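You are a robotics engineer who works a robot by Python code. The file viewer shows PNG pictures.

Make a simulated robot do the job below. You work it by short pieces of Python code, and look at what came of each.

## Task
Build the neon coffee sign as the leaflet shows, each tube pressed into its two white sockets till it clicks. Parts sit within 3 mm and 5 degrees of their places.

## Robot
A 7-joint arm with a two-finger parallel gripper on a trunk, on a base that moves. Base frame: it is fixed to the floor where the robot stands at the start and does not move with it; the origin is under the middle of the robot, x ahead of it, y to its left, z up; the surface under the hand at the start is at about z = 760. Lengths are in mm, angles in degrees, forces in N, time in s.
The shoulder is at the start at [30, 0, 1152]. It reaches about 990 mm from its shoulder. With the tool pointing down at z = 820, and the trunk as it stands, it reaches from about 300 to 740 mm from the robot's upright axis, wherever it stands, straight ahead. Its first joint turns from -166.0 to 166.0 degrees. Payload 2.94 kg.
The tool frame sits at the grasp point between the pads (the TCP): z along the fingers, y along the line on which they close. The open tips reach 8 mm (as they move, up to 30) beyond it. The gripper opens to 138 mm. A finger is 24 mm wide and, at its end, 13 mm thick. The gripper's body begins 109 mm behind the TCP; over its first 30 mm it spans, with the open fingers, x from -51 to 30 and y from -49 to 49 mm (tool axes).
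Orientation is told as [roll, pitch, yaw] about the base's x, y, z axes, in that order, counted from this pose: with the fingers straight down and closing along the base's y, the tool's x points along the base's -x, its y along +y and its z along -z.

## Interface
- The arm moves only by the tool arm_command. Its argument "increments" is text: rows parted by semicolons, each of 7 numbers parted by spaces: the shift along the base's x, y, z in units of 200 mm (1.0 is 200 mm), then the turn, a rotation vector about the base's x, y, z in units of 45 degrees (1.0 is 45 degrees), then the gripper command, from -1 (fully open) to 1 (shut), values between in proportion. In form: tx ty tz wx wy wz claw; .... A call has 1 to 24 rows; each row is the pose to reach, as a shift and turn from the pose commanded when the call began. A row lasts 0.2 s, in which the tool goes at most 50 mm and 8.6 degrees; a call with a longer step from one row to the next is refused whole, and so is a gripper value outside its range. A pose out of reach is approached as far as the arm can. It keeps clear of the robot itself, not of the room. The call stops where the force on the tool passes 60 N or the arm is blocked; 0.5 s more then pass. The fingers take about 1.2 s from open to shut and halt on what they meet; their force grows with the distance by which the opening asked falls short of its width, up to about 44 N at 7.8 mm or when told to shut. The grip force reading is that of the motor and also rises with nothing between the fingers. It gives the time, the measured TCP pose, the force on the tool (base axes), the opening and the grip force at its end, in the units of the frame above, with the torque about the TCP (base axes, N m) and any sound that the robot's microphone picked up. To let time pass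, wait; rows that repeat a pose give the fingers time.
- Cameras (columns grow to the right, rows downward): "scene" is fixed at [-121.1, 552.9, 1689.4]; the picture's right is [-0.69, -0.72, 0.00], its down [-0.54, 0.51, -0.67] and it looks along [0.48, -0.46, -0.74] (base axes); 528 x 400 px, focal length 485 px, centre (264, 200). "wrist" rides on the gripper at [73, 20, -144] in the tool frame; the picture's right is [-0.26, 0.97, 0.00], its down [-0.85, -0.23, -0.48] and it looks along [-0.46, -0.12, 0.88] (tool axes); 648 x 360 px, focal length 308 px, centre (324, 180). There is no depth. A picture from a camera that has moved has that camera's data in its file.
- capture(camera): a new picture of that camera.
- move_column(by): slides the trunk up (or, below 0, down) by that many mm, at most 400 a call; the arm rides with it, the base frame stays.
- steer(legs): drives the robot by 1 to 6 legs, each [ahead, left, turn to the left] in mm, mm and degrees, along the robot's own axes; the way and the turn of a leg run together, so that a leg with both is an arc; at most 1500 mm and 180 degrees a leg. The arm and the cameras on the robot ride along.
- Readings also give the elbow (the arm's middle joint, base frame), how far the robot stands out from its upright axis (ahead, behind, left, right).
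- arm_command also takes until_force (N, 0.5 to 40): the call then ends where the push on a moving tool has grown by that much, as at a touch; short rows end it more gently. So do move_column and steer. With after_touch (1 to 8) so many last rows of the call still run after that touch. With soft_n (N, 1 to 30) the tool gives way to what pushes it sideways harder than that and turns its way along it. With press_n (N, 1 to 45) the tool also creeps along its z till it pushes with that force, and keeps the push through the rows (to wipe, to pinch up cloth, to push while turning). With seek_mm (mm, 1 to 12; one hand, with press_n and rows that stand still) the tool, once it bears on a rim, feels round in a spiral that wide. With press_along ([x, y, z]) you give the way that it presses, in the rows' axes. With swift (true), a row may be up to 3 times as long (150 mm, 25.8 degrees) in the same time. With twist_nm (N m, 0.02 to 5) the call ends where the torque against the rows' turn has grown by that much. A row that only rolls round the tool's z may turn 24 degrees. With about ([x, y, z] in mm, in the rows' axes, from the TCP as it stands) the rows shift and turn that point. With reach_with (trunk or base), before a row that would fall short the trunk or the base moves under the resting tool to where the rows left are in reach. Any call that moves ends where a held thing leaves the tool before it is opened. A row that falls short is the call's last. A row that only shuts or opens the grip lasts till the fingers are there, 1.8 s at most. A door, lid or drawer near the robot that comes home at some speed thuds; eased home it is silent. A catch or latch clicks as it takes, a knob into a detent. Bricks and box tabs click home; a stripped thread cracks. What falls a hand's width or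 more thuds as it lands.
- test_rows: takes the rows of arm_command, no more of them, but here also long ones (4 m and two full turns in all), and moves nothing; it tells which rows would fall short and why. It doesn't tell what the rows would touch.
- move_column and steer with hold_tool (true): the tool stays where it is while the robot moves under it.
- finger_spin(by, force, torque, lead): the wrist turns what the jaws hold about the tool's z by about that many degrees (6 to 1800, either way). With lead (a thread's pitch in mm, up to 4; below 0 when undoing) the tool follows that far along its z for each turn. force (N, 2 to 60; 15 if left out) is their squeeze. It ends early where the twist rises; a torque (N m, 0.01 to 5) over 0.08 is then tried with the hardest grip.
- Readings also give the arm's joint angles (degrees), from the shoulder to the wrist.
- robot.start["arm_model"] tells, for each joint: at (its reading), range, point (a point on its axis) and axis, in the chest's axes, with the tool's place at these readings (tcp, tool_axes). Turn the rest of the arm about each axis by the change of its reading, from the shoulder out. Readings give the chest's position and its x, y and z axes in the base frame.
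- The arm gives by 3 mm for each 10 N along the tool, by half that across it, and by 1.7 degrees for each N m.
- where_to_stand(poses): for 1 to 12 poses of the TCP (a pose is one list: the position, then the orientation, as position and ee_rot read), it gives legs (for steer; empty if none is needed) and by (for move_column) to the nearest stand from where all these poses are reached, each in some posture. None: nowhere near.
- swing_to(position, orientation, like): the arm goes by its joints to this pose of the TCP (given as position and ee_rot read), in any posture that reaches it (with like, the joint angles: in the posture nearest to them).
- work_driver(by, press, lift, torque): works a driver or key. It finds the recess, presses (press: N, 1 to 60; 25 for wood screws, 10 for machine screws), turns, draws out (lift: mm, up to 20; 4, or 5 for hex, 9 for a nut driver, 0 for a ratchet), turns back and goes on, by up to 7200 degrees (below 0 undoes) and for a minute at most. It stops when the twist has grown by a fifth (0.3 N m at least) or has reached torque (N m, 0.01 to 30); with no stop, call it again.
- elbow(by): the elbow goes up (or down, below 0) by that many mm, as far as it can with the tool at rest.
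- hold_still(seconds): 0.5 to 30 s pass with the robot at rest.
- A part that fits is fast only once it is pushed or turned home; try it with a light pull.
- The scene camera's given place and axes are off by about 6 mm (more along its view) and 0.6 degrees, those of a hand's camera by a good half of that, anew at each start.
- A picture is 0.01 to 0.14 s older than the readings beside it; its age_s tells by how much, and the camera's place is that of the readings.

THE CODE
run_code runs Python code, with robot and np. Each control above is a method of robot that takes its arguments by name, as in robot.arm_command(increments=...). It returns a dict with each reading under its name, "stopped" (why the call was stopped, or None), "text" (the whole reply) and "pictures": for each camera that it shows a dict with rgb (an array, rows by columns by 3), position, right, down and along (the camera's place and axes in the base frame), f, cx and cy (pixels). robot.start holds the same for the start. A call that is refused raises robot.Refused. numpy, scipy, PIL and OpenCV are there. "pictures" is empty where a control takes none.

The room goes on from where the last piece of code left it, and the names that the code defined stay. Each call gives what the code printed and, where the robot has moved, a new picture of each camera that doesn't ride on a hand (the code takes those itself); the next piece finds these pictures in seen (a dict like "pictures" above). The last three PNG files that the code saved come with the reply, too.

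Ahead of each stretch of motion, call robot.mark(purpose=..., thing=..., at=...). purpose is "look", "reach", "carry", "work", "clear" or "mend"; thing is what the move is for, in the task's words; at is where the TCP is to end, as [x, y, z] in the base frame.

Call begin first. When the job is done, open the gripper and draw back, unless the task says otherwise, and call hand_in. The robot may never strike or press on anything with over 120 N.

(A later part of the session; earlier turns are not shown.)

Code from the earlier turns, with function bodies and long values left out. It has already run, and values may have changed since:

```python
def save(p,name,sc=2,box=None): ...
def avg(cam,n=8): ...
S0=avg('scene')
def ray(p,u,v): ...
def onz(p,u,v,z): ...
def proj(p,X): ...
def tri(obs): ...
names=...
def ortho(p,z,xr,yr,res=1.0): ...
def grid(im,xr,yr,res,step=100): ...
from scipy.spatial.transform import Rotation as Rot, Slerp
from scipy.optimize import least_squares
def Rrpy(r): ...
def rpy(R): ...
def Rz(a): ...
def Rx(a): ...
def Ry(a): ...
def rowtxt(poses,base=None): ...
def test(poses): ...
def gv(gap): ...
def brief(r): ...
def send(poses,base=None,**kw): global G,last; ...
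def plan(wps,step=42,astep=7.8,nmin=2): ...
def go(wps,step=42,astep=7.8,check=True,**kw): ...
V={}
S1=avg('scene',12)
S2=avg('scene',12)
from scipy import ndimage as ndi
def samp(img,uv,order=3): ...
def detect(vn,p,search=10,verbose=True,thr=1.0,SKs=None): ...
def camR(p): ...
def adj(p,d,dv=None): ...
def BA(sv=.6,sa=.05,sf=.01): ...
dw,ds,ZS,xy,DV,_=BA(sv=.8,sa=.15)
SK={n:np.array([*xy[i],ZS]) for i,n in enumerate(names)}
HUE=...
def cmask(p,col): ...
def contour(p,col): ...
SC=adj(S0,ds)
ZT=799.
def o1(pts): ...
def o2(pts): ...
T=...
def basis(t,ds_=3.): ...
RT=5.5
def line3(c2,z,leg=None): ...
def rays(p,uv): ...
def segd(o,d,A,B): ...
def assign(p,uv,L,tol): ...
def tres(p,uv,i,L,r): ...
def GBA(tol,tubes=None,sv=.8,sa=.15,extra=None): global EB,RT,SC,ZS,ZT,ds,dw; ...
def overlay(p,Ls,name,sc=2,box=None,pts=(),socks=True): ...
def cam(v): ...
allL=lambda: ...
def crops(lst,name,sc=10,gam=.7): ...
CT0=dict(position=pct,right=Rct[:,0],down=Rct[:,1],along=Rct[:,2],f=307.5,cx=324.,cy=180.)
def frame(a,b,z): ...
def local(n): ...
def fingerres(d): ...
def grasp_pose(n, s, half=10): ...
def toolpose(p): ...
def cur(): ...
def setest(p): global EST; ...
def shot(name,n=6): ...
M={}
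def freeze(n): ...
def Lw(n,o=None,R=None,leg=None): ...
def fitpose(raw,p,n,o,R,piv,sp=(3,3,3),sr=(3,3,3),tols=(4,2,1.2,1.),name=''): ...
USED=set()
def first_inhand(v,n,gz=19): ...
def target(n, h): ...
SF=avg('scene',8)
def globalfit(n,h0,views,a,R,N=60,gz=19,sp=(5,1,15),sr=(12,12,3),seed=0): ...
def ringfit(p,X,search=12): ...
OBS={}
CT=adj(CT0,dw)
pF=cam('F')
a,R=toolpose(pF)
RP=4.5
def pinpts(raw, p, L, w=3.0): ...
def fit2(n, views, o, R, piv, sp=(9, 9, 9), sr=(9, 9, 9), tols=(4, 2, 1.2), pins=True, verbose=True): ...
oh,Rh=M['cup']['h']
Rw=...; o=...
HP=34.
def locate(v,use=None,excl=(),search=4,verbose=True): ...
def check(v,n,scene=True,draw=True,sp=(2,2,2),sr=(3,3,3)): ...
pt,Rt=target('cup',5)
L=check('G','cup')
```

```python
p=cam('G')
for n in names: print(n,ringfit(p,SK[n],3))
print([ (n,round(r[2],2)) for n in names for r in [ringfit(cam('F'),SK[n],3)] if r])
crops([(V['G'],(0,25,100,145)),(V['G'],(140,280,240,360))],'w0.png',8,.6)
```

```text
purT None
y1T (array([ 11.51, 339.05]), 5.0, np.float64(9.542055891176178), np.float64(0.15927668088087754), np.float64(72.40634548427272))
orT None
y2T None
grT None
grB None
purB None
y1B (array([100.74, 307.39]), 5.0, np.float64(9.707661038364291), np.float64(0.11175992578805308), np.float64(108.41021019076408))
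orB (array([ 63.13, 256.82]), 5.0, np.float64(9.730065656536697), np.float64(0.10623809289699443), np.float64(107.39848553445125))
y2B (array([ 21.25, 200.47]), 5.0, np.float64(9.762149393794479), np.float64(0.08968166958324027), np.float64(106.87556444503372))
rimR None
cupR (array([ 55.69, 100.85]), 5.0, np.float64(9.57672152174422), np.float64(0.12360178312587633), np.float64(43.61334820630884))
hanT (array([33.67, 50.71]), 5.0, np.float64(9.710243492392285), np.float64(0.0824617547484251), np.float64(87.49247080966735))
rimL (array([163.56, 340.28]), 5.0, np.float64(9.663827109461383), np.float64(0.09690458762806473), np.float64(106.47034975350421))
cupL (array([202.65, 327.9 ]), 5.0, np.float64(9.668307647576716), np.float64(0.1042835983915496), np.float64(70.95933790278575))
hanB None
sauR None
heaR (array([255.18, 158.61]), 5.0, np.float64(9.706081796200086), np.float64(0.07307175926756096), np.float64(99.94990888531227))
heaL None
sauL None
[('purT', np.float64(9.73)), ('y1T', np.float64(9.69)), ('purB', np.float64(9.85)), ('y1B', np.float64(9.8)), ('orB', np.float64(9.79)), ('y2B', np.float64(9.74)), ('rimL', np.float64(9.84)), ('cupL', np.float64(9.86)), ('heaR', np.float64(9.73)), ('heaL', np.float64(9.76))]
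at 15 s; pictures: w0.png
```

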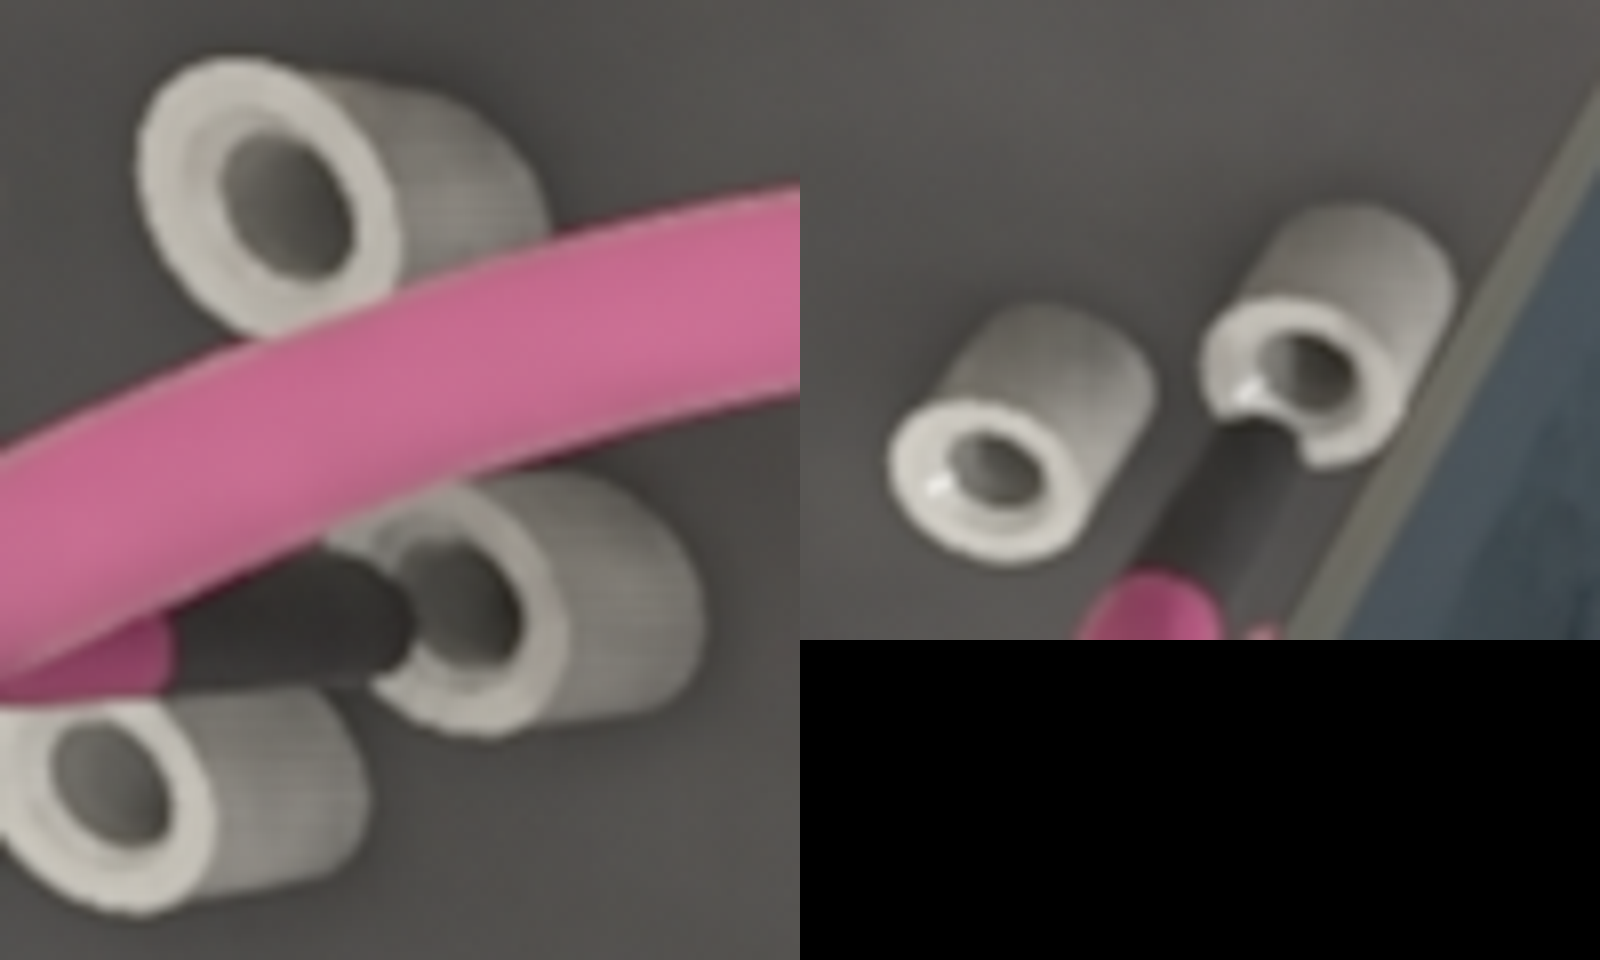

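```python
def locate(v,use=None,excl=(),search=4,verbose=True):
    raw=V[v]; x=np.array([.4,-1.2,0,-.15,0,0]); xb=x.copy(); so={}
    use=[n for n in M if M[n]['state'] in('table','done')] if use is None else use
    for tol in (4,2,1.2):
        p=adj(raw,dw,x); it=[]
        if tol>1.5:
            so={}
            for n in names:
                if n in excl: continue
                r=ringfit(p,SK[n],search if tol>3 else 1.5)
                if r is not None and r[3]<.35 and 9.4<r[2]<10.4: so[n]=r[0]
        for n in use:
            uv,i=assign(p,contour(raw,T[n]['col']),Lw(n),tol)
            if len(uv)>15: it.append((Lw(n),uv,i))
        def res(x):
            p=adj(raw,dw,x)
            return np.concatenate([(proj(p,SK[n])-u)/.12 for n,u in so.items()]+[(tres(p,uv,i,L,RT)+.05)/1.5 for L,uv,i in it]+[(x-xb)[:3]/1.2,(x-xb)[3:]/.25])
        f=least_squares(res,x,loss='soft_l1',f_scale=1.); x=f.x
    DV[v]=x; V[v]['so']=so; p=cam(v)
    if verbose: print('locate',v,x,'tube pts',[len(a[1]) for a in it],{n:float(np.linalg.norm(onz(p,*u,SK[n][2])-SK[n]).round(1)) for n,u in so.items()})
    return p
L=check('G','cup')
pt,Rt=target('cup',1); pe,_=target('cup',-10)
print('fingertip corners z',[(pe+Rt@np.array([x,0,26]))[2].round(1) for x in(-12,12)], 'board z',tri([(SC,195+712/7,125+1178/7),(cam('A'),1187/2,152/2),(cam('B'),992/2,201/2)]))
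robot.mark(purpose='work',thing='pink cup tube into its sockets',at=list(pe))
r=send([(pt,Rt,1),(pt+(pe-pt)/3,Rt,1),(pt+(pe-pt)*2/3,Rt,1),(pe,Rt,1)],until_force=8)
L=check('H','cup')
```

```text
locate G [-0.16 -4.09  0.01  0.33 -0.06  0.21] tube pts [] {'y1T': 0.1, 'y1B': 0.0, 'orB': 0.0, 'y2B': 0.1, 'cupR': 0.1, 'hanT': 0.1, 'rimL': 0.0, 'cupL': 0.0, 'heaR': 0.0}
fit cup [(853, 0.1), (149, 0.11), (39, 0.27)] x [-0.12  0.05 -0.05 -0.53  0.51  0.03  0.09  0.16  0.02] sd [0.03 0.06 0.11 0.06 0.1  0.04]
pin tips - sockets [-0.37 -0.55  6.37] [ 0.56 -0.34  4.43] tilt [-0.15 -0.6 ] tool [276.88 -26.59 834.76] [-1.   11.05 74.22]
fingertip corners z [np.float64(791.5), np.float64(796.4)] board z (array([229.89, 123.56, 788.82]), [array([-0.1, -0.1]), array([-0.4, -0. ]), array([ 0.5, -0.2])])
t 15.8 pos [275.8, -22.1, 820.1] rot [-0.6, 11.9, 73.6] F [1.1, -0.2, 0.8] T [0.02, 0.06, 0.11] gap 8.9 gf 43.9 stop None
  q [1.0, 35.7, 7.1, 135.4, -50.9, 20.1, -19.1] base [-64.3, 4.2, 0.1] {"joints allow a turn about the tool's z of": [300.0, -170.0]}
locate H [ 0.8  -2.81  0.97 -0.17  0.16  0.06] tube pts [] {'y1B': 0.1, 'orB': 0.0, 'cupL': 0.1, 'heaR': 0.0}
fit cup [(854, 0.09), (152, 0.15), (25, 0.52)] x [ 0.   -0.05 -0.12 -0.03 -0.24  0.13  0.11  0.16  0.83] sd [0.04 0.08 0.11 0.06 0.11 0.05]
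pin tips - sockets [ -0.77  -0.77 -10.03] [-1.3  -0.38 -8.72] tilt [0.39 0.37] tool [276.2  -25.14 820.89] [-0.5  12.16 73.73]
at 16 s; pictures: scene, w.png
```

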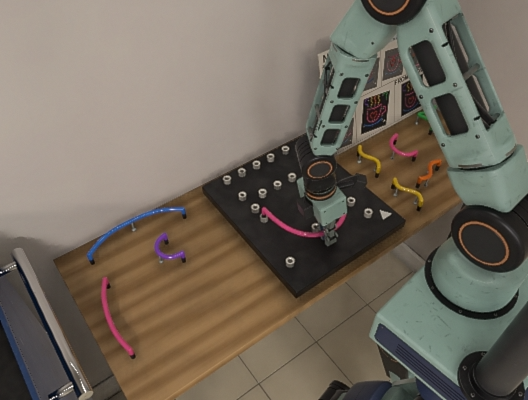

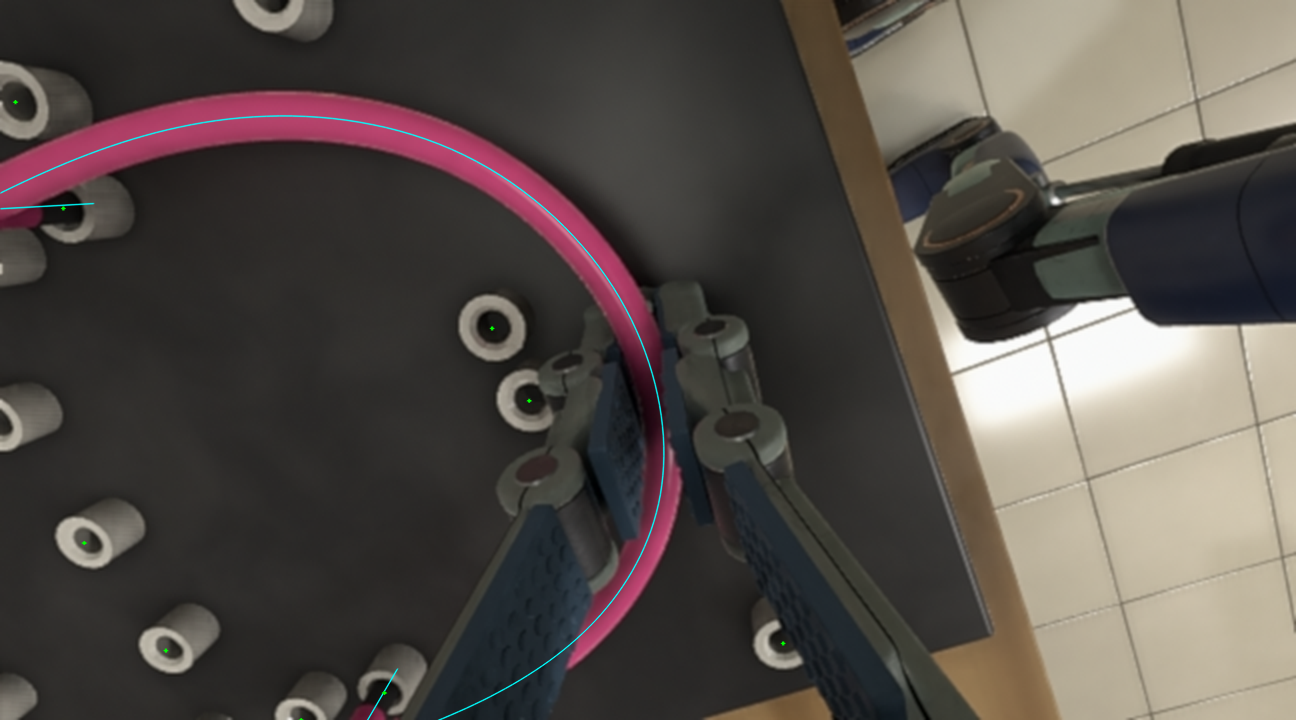

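```python
def seat(n,h=-15): return frame(SK[T[n]['s'][0]],SK[T[n]['s'][1]],ZS+HP+h)
def seated(v,n,new=True,h=-13,draw=True):
    if new: shot(v); V[v]['scene']=avg('scene',6)
    st=M[n]['state']; M[n]['state']='placed'; p=locate(v); M[n]['state']=st
    if new: setest(p)
    o,R=seat(n,h); o,R=fit2(n,[(V[v],p,2),(V[v]['scene'],SC,3)],o,R,o,sp=(.15,.15,3),sr=(2,2,.15),pins=False)
    M[n].update(o=o,R=R); L=Lw(n,leg=HP)
    print(n,'pin tips - sockets',L[0]-SK[T[n]['s'][0]],L[-1]-SK[T[n]['s'][1]],'tilt',np.degrees(R[:2,2]))
    if draw: overlay(p,[L],'w.png')
    return L
p,R=cur()
robot.mark(purpose='clear',thing='pink cup tube',at=list(p+[0,0,50]))
send([(p,R,gv(19))]); M['cup']['state']='placed'
q=SK['cupR']+[-3,0,HP-10+5+26+12]
robot.mark(purpose='reach',thing='right end of the pink cup tube',at=list(q))
go([(p+[0,0,48],R,gv(19)),(p+[45,-45,62],Rrpy([0,5,78]),gv(8)),(q,Rrpy([0,0,83]),1)],step=30)
L=seated('I','cup')
```

```text
t 16.3 pos [275.9, -21.3, 819.9] rot [-0.6, 11.9, 73.6] F [0.5, -0.5, 3.0] T [0.03, 0.02, -0.03] gap 19.3 gf 0.0 stop None
  q [1.2, 35.6, 7.3, 135.4, -50.8, 20.2, -19.3] base [-64.3, 4.2, 0.1] {'mean force': [0.33, 0.2, 2.94], "joints allow a turn about the tool's z of": [300.0, -170.0]}
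t 18.5 pos [400.5, -147.9, 869.9] rot [-0.1, -0.1, 83.2] F [0.3, 0.3, 0.2] T [0.02, 0.01, -0.02] gap 0.0 gf 35.0 stop None
  q [41.1, 40.5, 27.8, 110.7, -30.7, 36.1, -76.9] base [-64.3, 4.2, 0.1] {"joints allow a turn about the tool's z of": [320.0, -120.0]}
locate I [ 1.37 -2.35 -0.83 -0.06  0.12 -0.02] tube pts [] {'y1T': 0.0, 'orT': 0.1, 'y2T': 0.1, 'grT': 0.1, 'grB': 0.1, 'y2B': 0.1, 'rimR': 0.0, 'hanT': 0.0, 'rimL': 0.1, 'hanB': 0.0, 'sauR': 0.0, 'heaR': 0.0, 'heaL': 0.1, 'sauL': 0.1}
fit cup [(715, 0.12), (262, 0.09)] x [ 0.02 -0.1   1.32  0.12  0.07 -0.11  0.06  0.12  0.  ] sd [0.05 0.07 0.11 0.04 0.06 0.07]
cup pin tips - sockets [  0.12  -0.21 -11.51] [ -0.17   0.15 -11.86] tilt [ 0.07 -0.12]
at 19 s; pictures: scene, w.png
```

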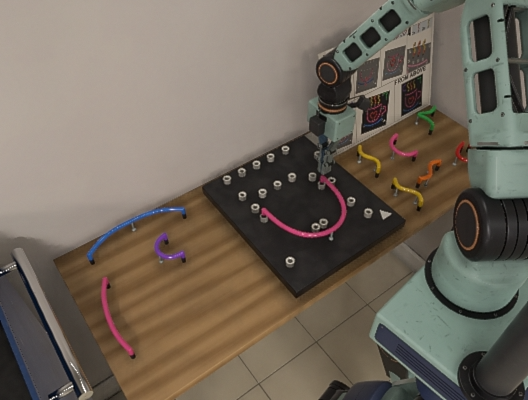

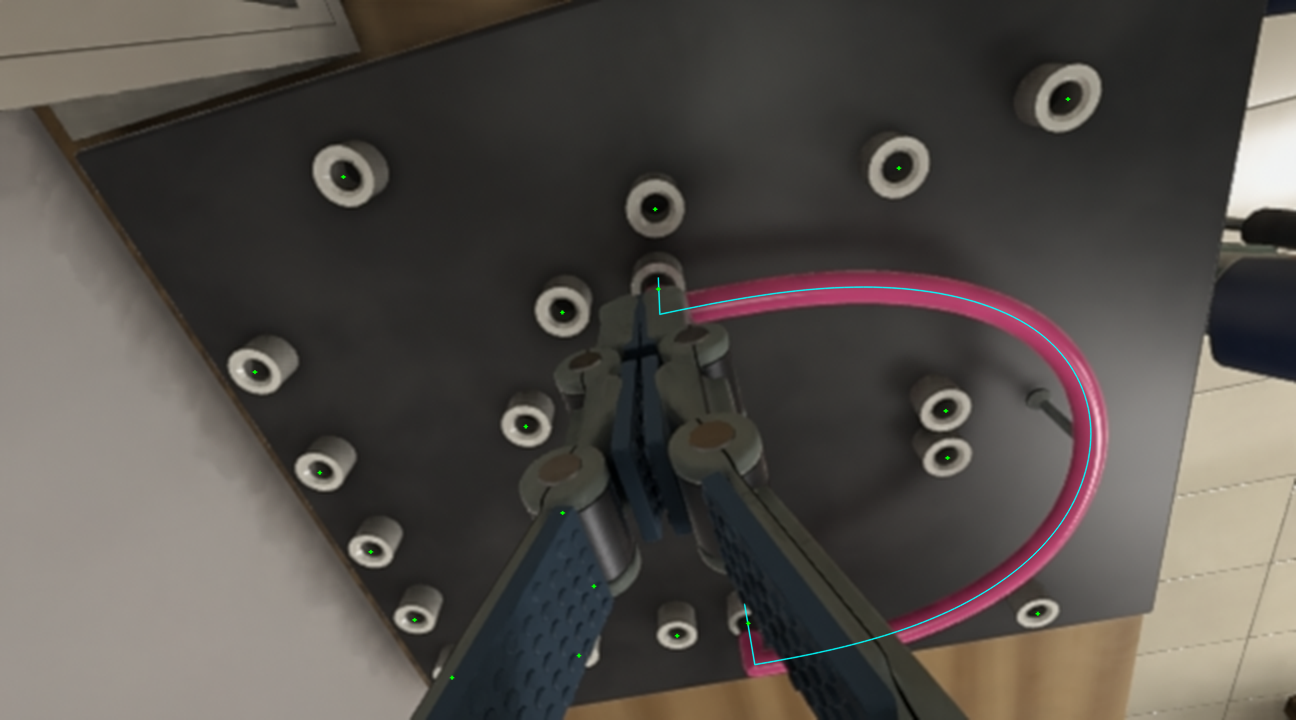

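```python
Rp=Rrpy([0,0,83]); top=SK['cupR']+[-4,.5,HP-11.7+5+25]
robot.mark(purpose='work',thing='right end of the pink cup tube',at=list(top-[0,0,3]))
print(cur()[0],top)
r=send([(top+[0,0,d],Rp,1) for d in (8,4,2,0,-2,-4,-6,-8,-10,-12)],until_force=25)
print(r['text'])
L=seated('J','cup'); print(cur()[0])
```

```text
[ 401.86 -149.98  869.76] [ 396.89 -144.98  856.77]
t 21.0 pos [395.3, -142.8, 855.3] rot [-0.2, 0.2, 83.2] F [-3.0, 1.3, 22.5] T [0.02, 0.17, 0.0] gap 0.0 gf 37.5 stop None
  q [39.3, 41.6, 26.0, 111.9, -32.1, 33.6, -74.9] base [-64.3, 4.2, 0.1] {"joints allow a turn about the tool's z of": [320.0, -120.0]}
time_s: 21.0
position: [395.3, -142.8, 855.3]
ee_rot: [-0.2, 0.2, 83.2]
force: [-3.0, 1.3, 22.5]
wrist_torque: [0.02, 0.17, 0.0]
finger_gap: 0.0
gripper_force: 37.5
joint angles: [39.3, 41.6, 26.0, 111.9, -32.1, 33.6, -74.9]
elbow: [178.1, -154.3, 1400.3]
joints allow a turn about the tool's z of: [320.0, -120.0]
trunk travel left (down, up): [-372.0, 81.0]
robot x, y, heading: [-64.3, 4.2, 0.1]
stands out: [510.0, 283.0, 283.0, 283.0]
chest position: [-66.8, 1.2, 1152.3]
chest axes: [[1.0, -0.0001, 0.0019], [0.0001, 1.0, -0.0006], [-0.0019, 0.0006, 1.0]]
locate J [ 0.35 -3.25 -0.65  0.03  0.04  0.13] tube pts [] {'y1T': 0.1, 'orT': 0.1, 'y2T': 0.1, 'grT': 0.1, 'grB': 0.1, 'y2B': 0.1, 'rimR': 0.0, 'hanT': 0.0, 'rimL': 0.1, 'cupL': 0.1, 'hanB': 0.0, 'sauR': 0.1, 'heaR': 0.0, 'heaL': 0.1, 'sauL': 0.1}
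fit cup [(749, 0.12), (245, 0.1)] x [-0.44 -0.92  1.17  1.02 -0.08 -0.26  0.03  0.11  0.  ] sd [0.06 0.06 0.1  0.04 0.05 0.06]
cup pin tips - sockets [ -0.01  -0.54 -10.21] [ -0.79  -0.09 -13.45] tilt [-0.08 -1.02]
[ 395.94 -144.78  854.82]
at 21 s; pictures: scene, w.png
```

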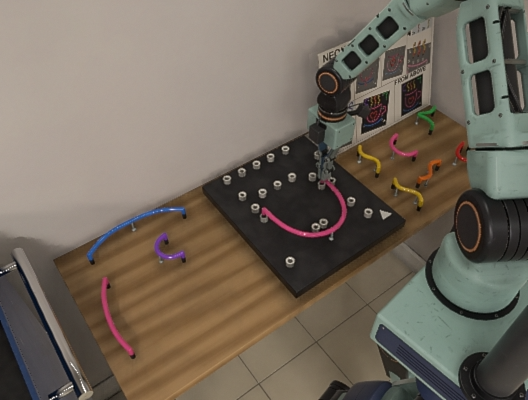

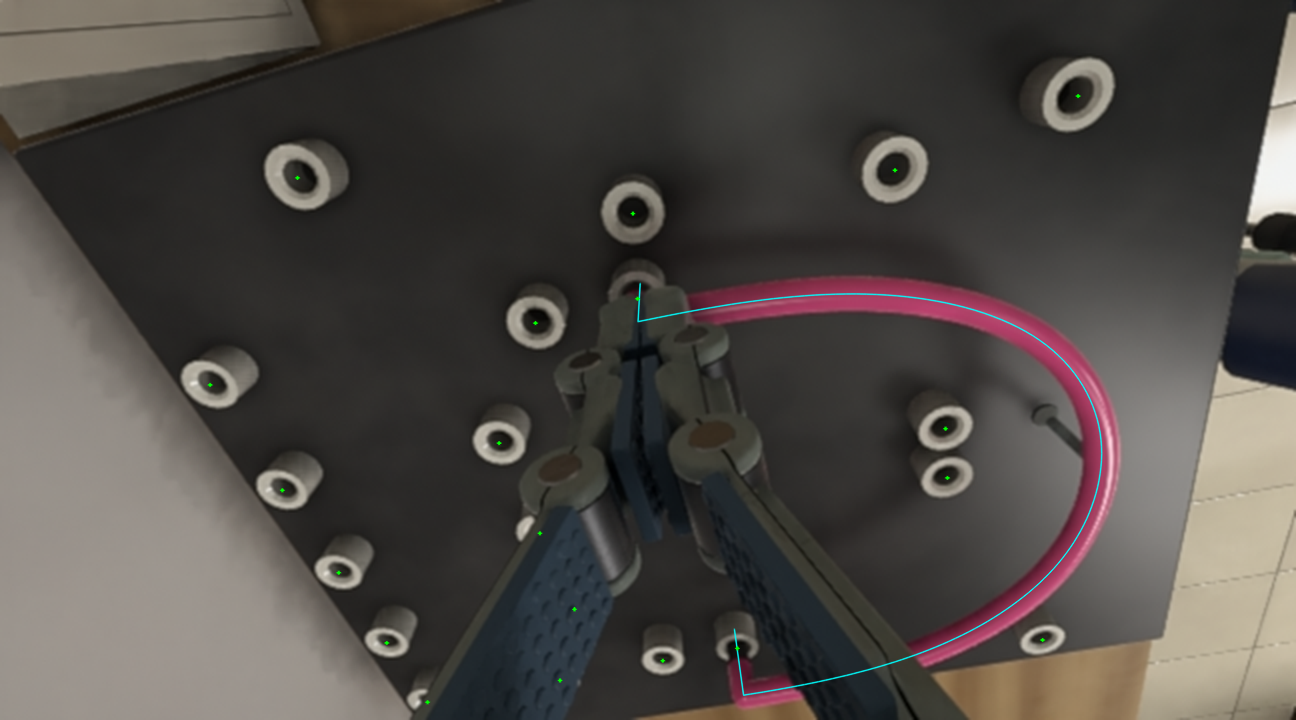

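```python
def circ(c,r): a=np.linspace(0,2*np.pi,40); return np.array(c)+r*np.c_[np.cos(a),np.sin(a),0*a]
def bright(p,g=.6): q=dict(p); q['rgb']=255*(np.asarray(p['rgb'])/255)**g; return q
overlay(bright(cam('G')),[circ(SK[n]-[0,0,h],9.6) for n in('orB','y2B') for h in (0,14,16)],'w0.png',10,(0,170,110,280))
crops([(V['I'],(500,180,570,240)),(V['J'],(500,185,570,245))],'w.png',11,.6)
crops([(V['I']['scene'],(245,190,355,250)),(V['J']['scene'],(245,190,355,250))],'s.png',7,.6)
L=Lw('cup'); k=abs(M['cup']['c'][:,0]).argmin(); c=M['cup']['o']+M['cup']['R']@[0,M['cup']['c'][k,1],0]; print(c)
for h in (30,32,34,36,38): print(h,(proj(cam('J'),c-[0,0,h])-[500,185])*11+[770,0],(proj(SC,c-[0,0,h])-[245,190])*7+[770,0])
print(tri([(SC,75+688/8,195+533/8),(cam('D'),157/2,465/2),(cam('E'),88/2,503/2)]),ZT)
print(tri([(cam('I'),1036/2,398/2),(cam('J'),1044/2,415/2),(SC,331.3,238.8)]))
```

```text
[273.3  -37.56 826.78]
30 [1047.54  270.18] [1375.03  333.76]
32 [1031.24  254.45] [1374.43  337.42]
34 [1015.17  238.94] [1373.83  341.06]
36 [999.35 223.67] [1373.24  344.7 ]
38 [983.75 208.61] [1372.64  348.33]
(array([515.64, 278.25, 761.91]), [array([-0.,  0.]), array([0.8, 0.2]), array([-1.1, -0.3])]) 795.9990744255451
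(array([273.69, -37.23, 792.67]), [array([ 0.9, -0.2]), array([-0.3, -0.4]), array([-0.3, -0.1])])
at 21 s; pictures: w0.png, w.png, s.png
```

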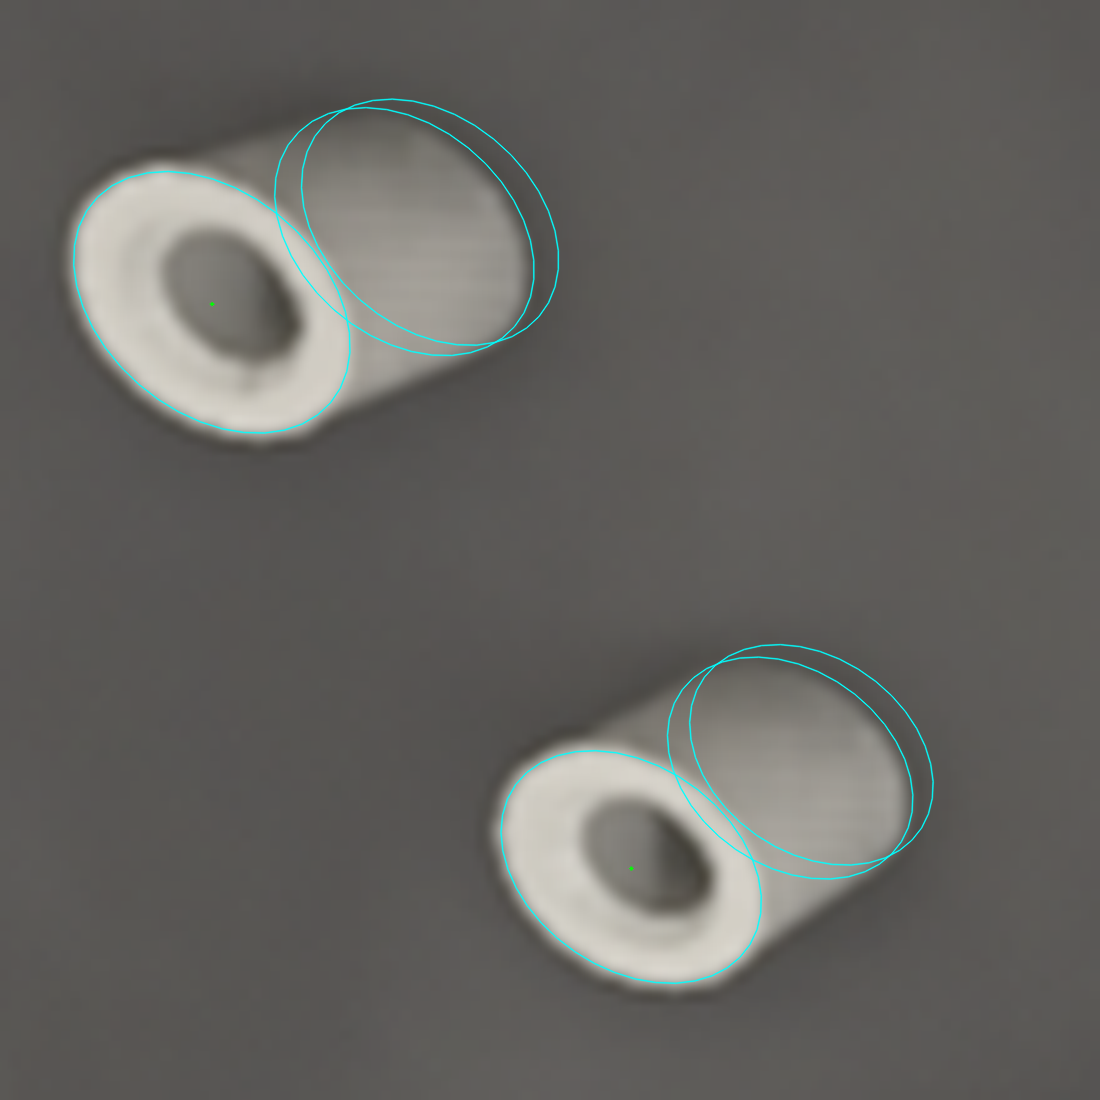

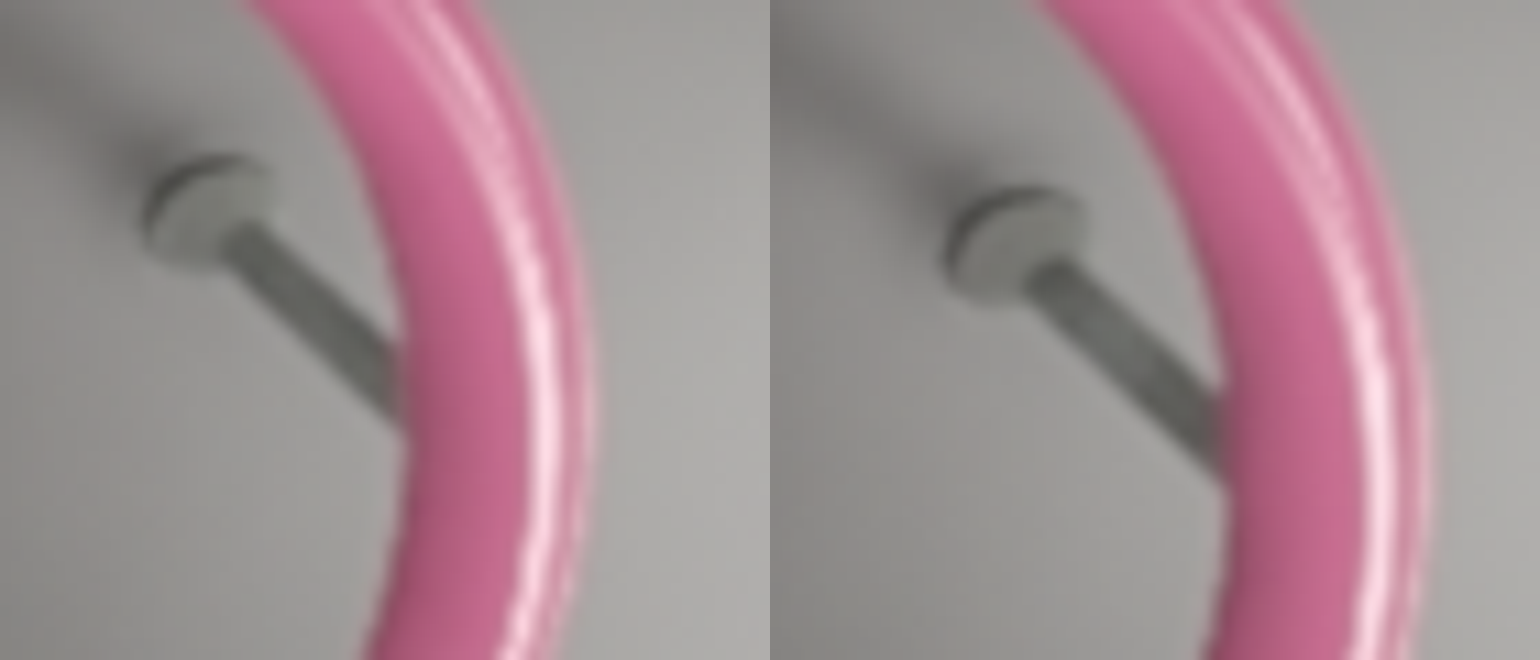

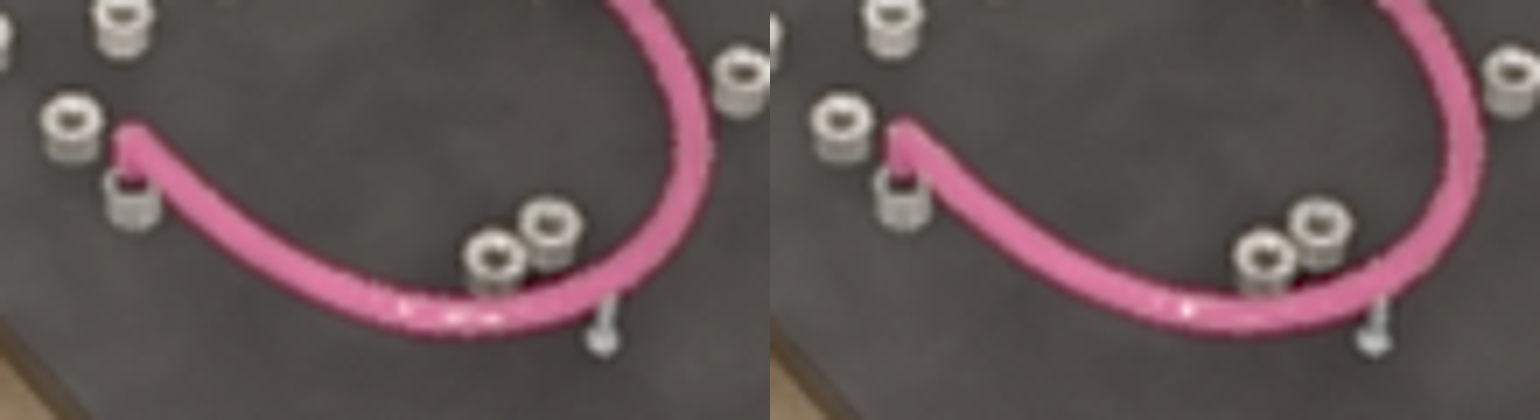

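```python
c=M['cup']['c']; h=len(c)//2
for w in (70,75,78,82): print(w,np.interp(-w,c[:h,0],c[:h,1]),np.interp(w,c[h:,0],c[h:,1]))
yy=(np.interp(-76,c[:h,0],c[:h,1])+np.interp(76,c[h:,0],c[h:,1]))/2
o,R=seat('cup',-11.7); mid=o+R@[0,yy,0]; Rq=Rrpy([0,0,-7.4]); print(mid,c.mean(0))
p,Rc=cur()
robot.mark(purpose='reach',thing='both arms of the pink cup tube',at=list(mid+[0,0,12]))
go([(p+[0,0,22],Rc,1),(p+[-25,40,30],Rrpy([0,0,40]),0),(mid+[0,0,40],Rq,-1)],step=25)
L=seated('K','cup'); print(cur()[0],rpy(cur()[1]))
```

```text
70 -99.98541220074492 -99.1818256388385
75 -90.95448706765876 -89.8662642509344
78 -84.337222290886 -83.10209170453703
82 -73.25661934115699 -71.88585266404586
[324.93 -43.88 826.77] [ -1.95 -84.93]
t 24.2 pos [324.2, -40.4, 858.9] rot [-0.1, -0.5, -7.6] F [-0.2, -0.2, 0.8] T [0.04, -0.02, -0.03] gap 138.1 gf 0.1 stop None
  q [9.4, 29.8, 3.4, 130.4, -5.5, 19.5, 6.4] base [-64.3, 4.2, 0.1] {"joints allow a turn about the tool's z of": [230.0, -230.0]}
locate K [ 0.03 -0.95 -0.55 -0.07 -0.01  0.02] tube pts [35, 110, 53, 33] {'purT': 0.0, 'y1T': 0.1, 'grB': 0.1, 'purB': 0.0, 'y1B': 0.1, 'orB': 0.0, 'y2B': 0.1, 'rimR': 0.0, 'hanT': 0.1, 'rimL': 0.0, 'hanB': 0.1, 'sauR': 0.1, 'heaR': 0.0, 'heaL': 0.0, 'sauL': 0.1}
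fit cup [(946, 0.1), (246, 0.09)] x [-0.36 -0.24  1.46  0.03  0.14 -0.07  0.21  0.11  0.  ] sd [0.02 0.04 0.07 0.04 0.07 0.04]
cup pin tips - sockets [ -0.36  -0.39 -11.53] [ -0.53  -0.05 -11.55] tilt [ 0.14 -0.03]
[324.47 -42.36 858.41] [-0.22 -0.37 -7.65]
at 24 s; pictures: scene, w.png
```

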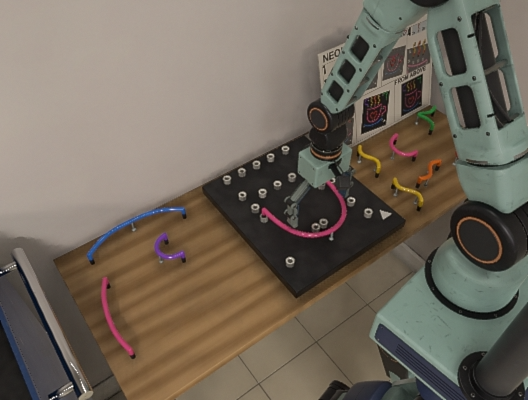

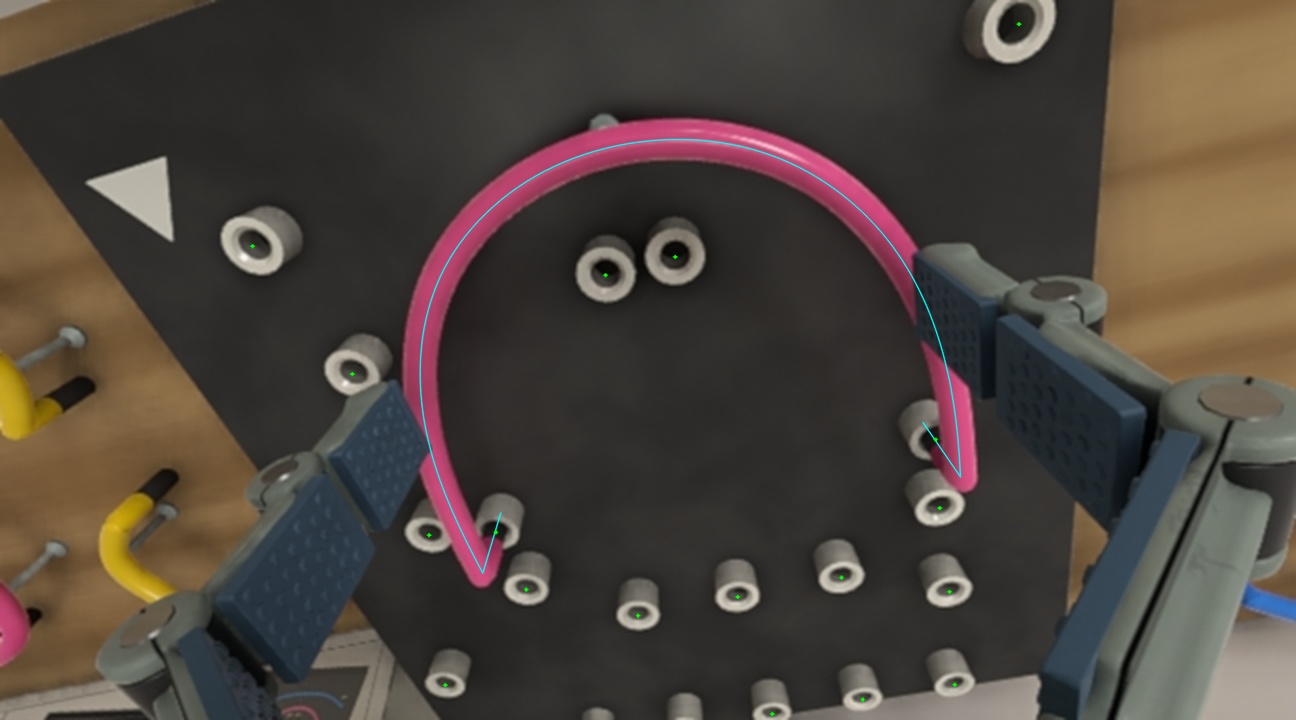

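```python
top=mid+[-1,0,11]
robot.mark(purpose='work',thing='pink cup tube',at=list(top-[0,0,2]))
r=send([(top+[0,0,d],Rq,-1) for d in (15,10,5,2,0,-2,-4,-6,-8,-10,-12,-14,-16)],until_force=35)
L=seated('L','cup'); print(cur()[0],top)
```

```text
t 27.4 pos [325.8, -42.9, 839.1] rot [0.0, -0.1, -7.6] F [1.0, 0.2, 3.9] T [-0.09, 0.03, -0.03] gap 138.1 gf 0.5 stop stopped in row 13: the force on the tool changed by as much as was asked; the commanded pose now lies on the row's line, as far along as the tool got
  q [9.6, 33.5, 3.1, 129.4, -5.7, 17.2, 6.0] base [-64.2, 4.2, 0.1] {"joints allow a turn about the tool's z of": [230.0, -230.0], 'heard': 'snap', 'stopped in row 13': "the force on the tool changed by as much as was asked; the commanded pose now lies on the row's line, as far along as the tool got"}
locate L [ 0.72 -0.44 -0.28 -0.09 -0.08 -0.01] tube pts [23, 110] {'purB': 0.0, 'y1B': 0.0, 'orB': 0.0, 'y2B': 0.1, 'rimR': 0.1, 'hanT': 0.1, 'rimL': 0.0, 'hanB': 0.0, 'sauR': 0.0, 'heaR': 0.0, 'heaL': 0.0}
fit cup [(933, 0.09), (211, 0.11)] x [-0.25 -0.1   0.27 -0.02  0.16 -0.07  0.19  0.1   0.  ] sd [0.02 0.03 0.06 0.04 0.06 0.03]
cup pin tips - sockets [ -0.26  -0.29 -12.8 ] [ -0.44   0.06 -12.67] tilt [0.16 0.02]
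[326.27 -44.6  837.11] [323.93 -43.88 837.77]
at 27 s; pictures: scene, w.png
```

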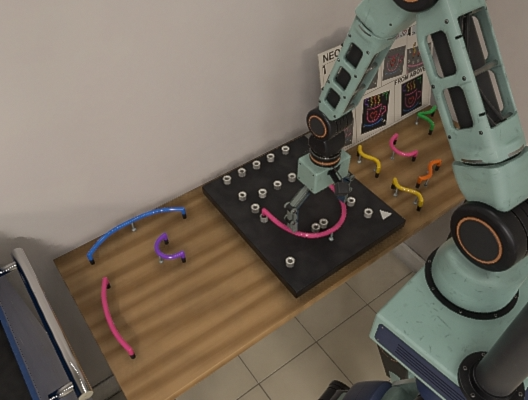

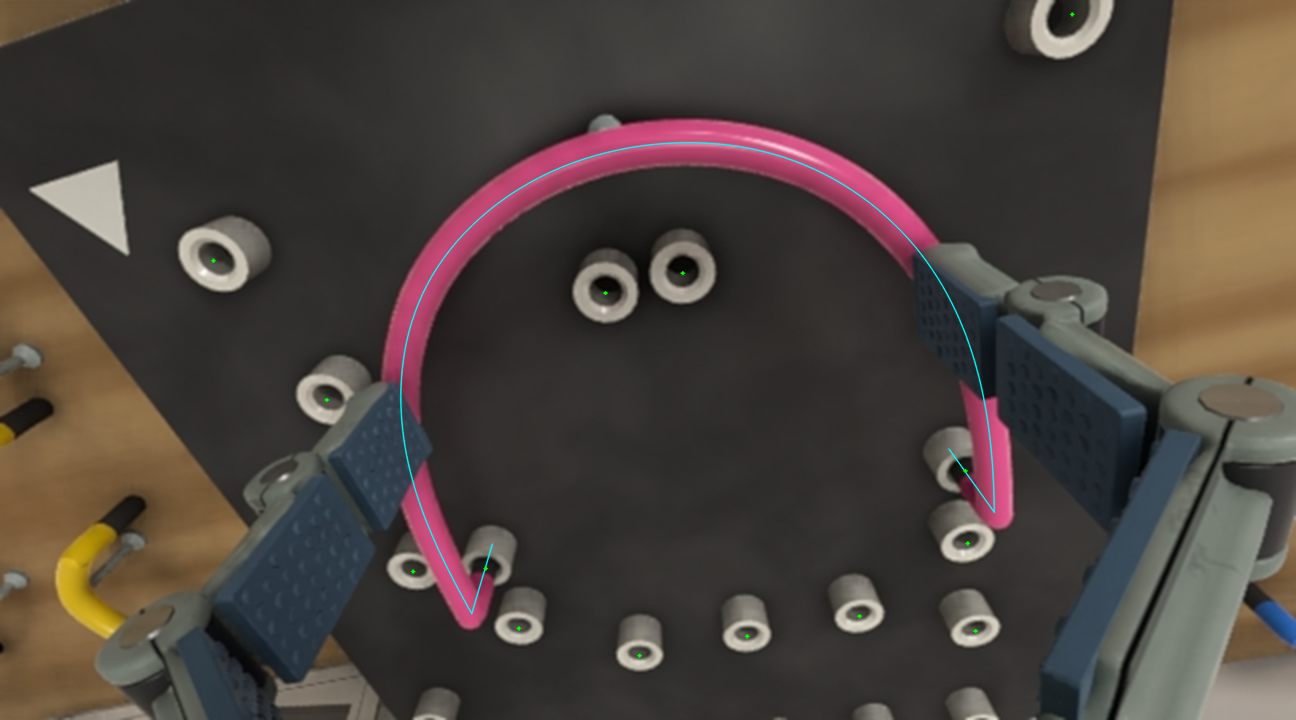

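```python
M['cup']['state']='done'
print('table back edge',onz(cam('A'),880/2,626/2,762),onz(cam('A'),1020/2,653/2,762),onz(SC,161/3,780/3,762),onz(SC,590/3,566/3,762),onz(cam('C'),10/2,461/2,762))
for uv in [(866,405),(805,315),(749,268)]:
    o,d=ray(CT,uv[0]/2,uv[1]/2); print('finger outer',o+d*(12-o[0])/d[0]-[0,18,0])
def grasp(n,s,half=12):
    c=M[n]['c']; L=np.r_[0,np.cumsum(np.linalg.norm(np.diff(c,axis=0),axis=1))]
    f=lambda x:np.array([np.interp(x,L,c[:,0]),np.interp(x,L,c[:,1]),0]); x=s*L[-1]
    a,b,m=f(x-half),f(x+half),f(x); d=M[n]['R']@(b-a)
    return M[n]['o']+M[n]['R']@((m+(a+b)/2)/2),np.degrees(np.arctan2(d[1],d[0]))
def lean(az,a): return Rz(az)@Ry(a)@Rz(-az)   # wrist leans toward azimuth az
gp,ga=grasp('saucer',.5); Rg=lean(ga+90,20)@Rrpy([0,0,ga]); print(gp,ga,rpy(Rg),Rg[:,2])
p,Rc=cur(); pre=gp-Rg[:,2]*62
robot.mark(purpose='reach',thing='blue saucer tube',at=list(gp-Rg[:,2]*16))
go([(p+[0,0,45],Rc,-1),([450,130,905],lean(170,10)@Rrpy([0,0,40]),gv(50)),(pre+[-25,-15,25],Rg,gv(21)),(pre,Rg,gv(21))])
def look(v,n,draw=True):
    shot(v); p=locate(v); setest(p); a,R=toolpose(p)
    o,Rw=fit2(n,[(V[v],p,2)],M[n]['o'],M[n]['R'],M[n]['o'],sp=(2,2,.3),sr=(.1,.1,1)); M[n].update(o=o,R=Rw)
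    if draw: overlay(p,[Lw(k,leg=HP) for k in M if M[k]['state']!='hand'],'w.png')
    return a,R
a,R=look('M','saucer'); gp,ga=grasp('saucer',.5); print(gp,ga,R.T@(gp-a))
```

```text
table back edge [644.32 114.39 762.  ] [655.92 252.01 762.  ] [692.32 456.46 762.  ] [641.02  74.26 762.  ] [649.56 134.08 762.  ]
finger outer [ 12.    21.98 -52.51]
finger outer [ 12.    20.34 -14.31]
finger outer [12.   12.99 21.89]
[637.63 270.95 796.  ] 82.44851547573354 [-20.     0.    82.45] [ 0.34 -0.04 -0.94]
t 30.9 pos [613.2, 275.1, 853.2] rot [-19.5, 0.2, 82.2] F [0.1, 0.3, -0.2] T [0.0, 0.03, 0.04] gap 20.4 gf 0.1 stop None
  q [-19.5, 62.0, 14.6, 66.6, -37.0, 41.1, -31.6] base [-64.3, 4.2, 0.1] {"joints allow a turn about the tool's z of": [250.0, -150.0]}
locate M [ 0.85 -2.04 -0.12 -0.13  0.37  0.03] tube pts [414, 301, 461] {}
fit saucer [(414, 0.16)] x [-0.88 -5.02  0.04  0.02  0.01 -1.48 -0.17  0.  ] sd [0.18 0.47 0.3  0.1  0.1  0.16]
[636.58 264.97 796.03] 80.96386274375435 [ 5.76 -3.53 60.72]
at 31 s; pictures: scene, w.png
```

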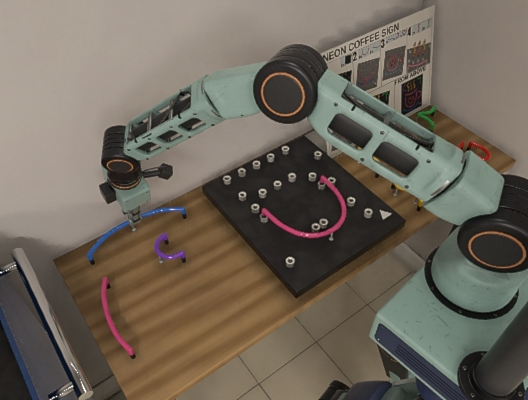

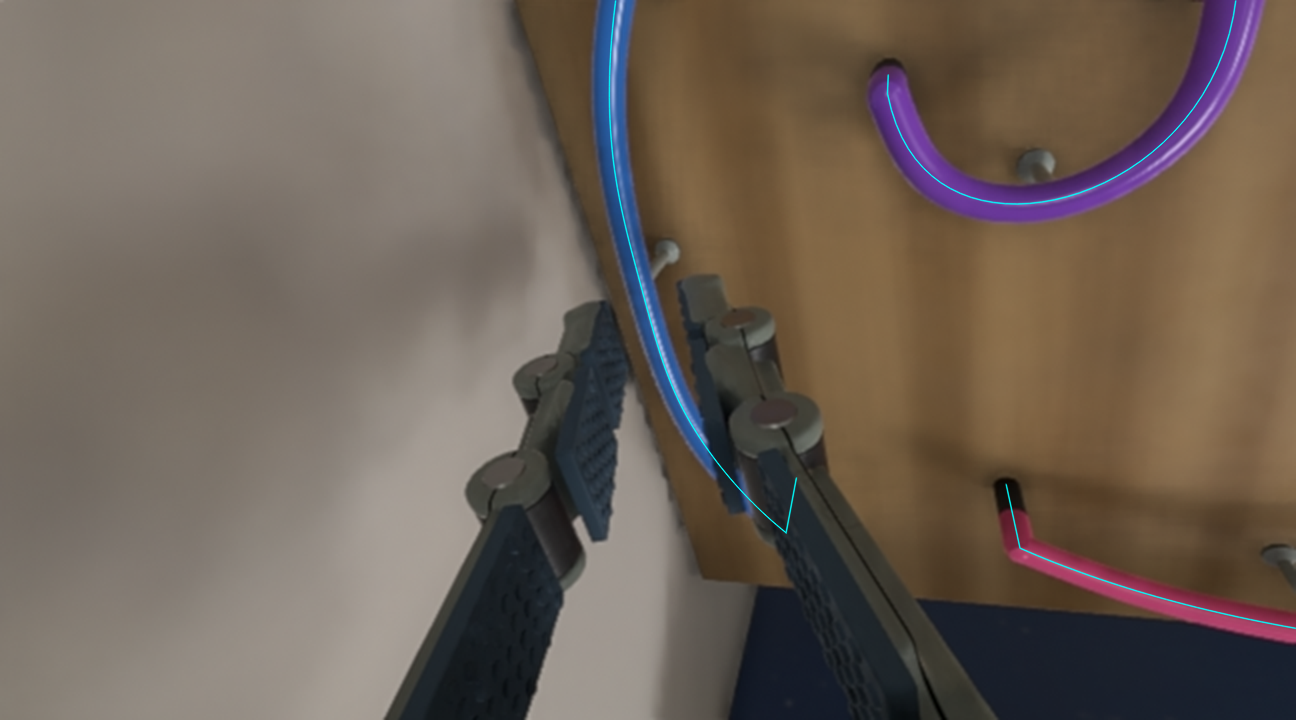

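```python
HUE['blue']=(200,230,.53)
for p in list(V.values())+[S0,S1,S2]: p.pop('_cblue',None)
def reshape(n,vs,sym=None,K=None,scene=None):
    t=T[n]
    if K:
        c=t['B']@t['cp']; L=np.r_[0,np.cumsum(np.linalg.norm(np.diff(c,axis=0),axis=1))]
        if 'cusp' in t:
            sc=L[np.linalg.norm(c-t['cp'][t['cusp']],axis=1).argmin()]; s=np.r_[np.linspace(0,sc,K//2+1),np.linspace(sc,L[-1],K//2+1)[1:]]; t['cusp']=K//2
        else: s=np.linspace(0,L[-1],K)
        t['cp']=np.c_[np.interp(s,L,c[:,0]),np.interp(s,L,c[:,1])]; basis(t)
    views=[(scene or S1,SC,1.5)]+[(V[v],cam(v),1) for v in vs]; Ls=np.linalg.norm(SK[t['s'][0]]-SK[t['s'][1]]); nd=len(t['D'])
    for tol in (3,2,1.5,1.2,1.2):
        L=line3(t['B']@t['cp'],ZT); it=[(p,*assign(p,contour(raw,t['col']),L,tol*(2 if p['f']>400 else 1)),w) for raw,p,w in views]; it=[a for a in it if len(a[1])>5]
        def res(x,det=False):
            cp=t['cp']+np.tensordot(x[:nd],t['D'],1); L=line3(t['B']@cp,ZT); r=[]
            for k,(p,uv,i,w) in enumerate(it):
                I=np.clip(i[:,None]+np.arange(-2,3),0,len(L)-2); sh=x[nd+4*k:nd+4*k+3]
                D,z,_=segd(p['position']+sh,rays(p,uv)[:,None],L[I],L[I+1]); r.append((((D-RT)/z*p['f']).min(1)-x[nd+4*k+3])*(1 if det else 2*w))
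            if det: return r
            r+=[[(np.linalg.norm(cp[0]-cp[-1])-Ls)/.5]*10,x[nd:]/.2,x[:nd]/5]
            if sym:
                o,R=frame(cp[0],cp[-1],0); c=(L[1:-1,:2]-o[:2])@R[:2,:2]; s=np.r_[0,np.cumsum(np.linalg.norm(np.diff(c,axis=0),axis=1))]; u=np.linspace(0,s[-1],30); c=np.c_[np.interp(u,s,c[:,0]),np.interp(u,s,c[:,1])]
                r.append(((c-c[::-1]*([-1,1] if sym=='m' else [-1,-1]))/.5).ravel())
            return np.concatenate(r)
        f=least_squares(res,np.zeros(nd+4*len(it)),loss='soft_l1',f_scale=.6,max_nfev=20); rr=res(f.x,True); t['cp']=t['cp']+np.tensordot(f.x[:nd],t['D'],1)
    c,o,R=local(n); M[n].update(c=c,o=o,R=R)
    print(n,[(len(r),float(np.median(abs(r)).round(2))) for r in rr],o,np.degrees(np.arctan2(R[1,0],R[0,0])).round(2),'L',round(2*c[-1,0],2),round(Ls,2),'shifts',f.x[nd:].reshape(-1,4)[-1])
reshape('saucer',['A','B','C','D','K','M'],sym='m')
reshape('purple',['B','C','D','E','M'],K=9); reshape('rim',['C','D','E','M'],sym='m',K=7)
gp,ga=grasp('saucer',.5); p=locate('M'); setest(p); a,R=toolpose(p); print(gp,ga,R.T@(gp-a))
print('edge',onz(p,515/2,2,762),onz(p,703/2,578/2,762),onz(p,610/2,292/2,762))
o,d=ray(p,758/2,590/2); print([ (o+d*t).round() for t in (300,400,500)]); o,d=ray(p,724/2,718/2); print([ (o+d*t).round() for t in (300,400,500)])
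```

```text
saucer [(158, 0.09), (88, 0.11), (69, 0.16), (289, 0.1), (69, 0.02), (41, 0.17), (440, 0.16)] [599.8  276.61 796.  ] 80.95 L 240.17 240.15 shifts [-0.09  0.32 -0.04 -0.16]
purple [(90, 0.08), (164, 0.1), (53, 0.07), (235, 0.07), (100, 0.05), (461, 0.05)] [513.54 238.47 796.  ] 178.39 L 69.82 69.76 shifts [-0.03 -0.05  0.04 -0.15]
rim [(150, 0.07), (264, 0.12), (228, 0.11), (46, 0.09), (302, 0.07)] [451.34 428.4  796.  ] 163.89 L 181.99 182.09 shifts [ 0.14  0.04  0.01 -0.07]
locate M [ 0.54 -2.21 -0.44 -0.05  0.31 -0.03] tube pts [440, 301, 461] {}
[637.51 270.61 796.  ] 81.58030896882022 [ 0.03 -3.79 60.65]
edge [656.48 172.06 762.  ] [692.42 454.2  762.  ] [670.04 280.99 762.  ]
[array([644., 423., 797.]), array([679., 495., 736.]), array([713., 566., 675.])]
[array([659., 448., 842.]), array([698., 528., 796.]), array([738., 607., 750.])]
at 31 s; pictures: none, as the robot has not moved
```

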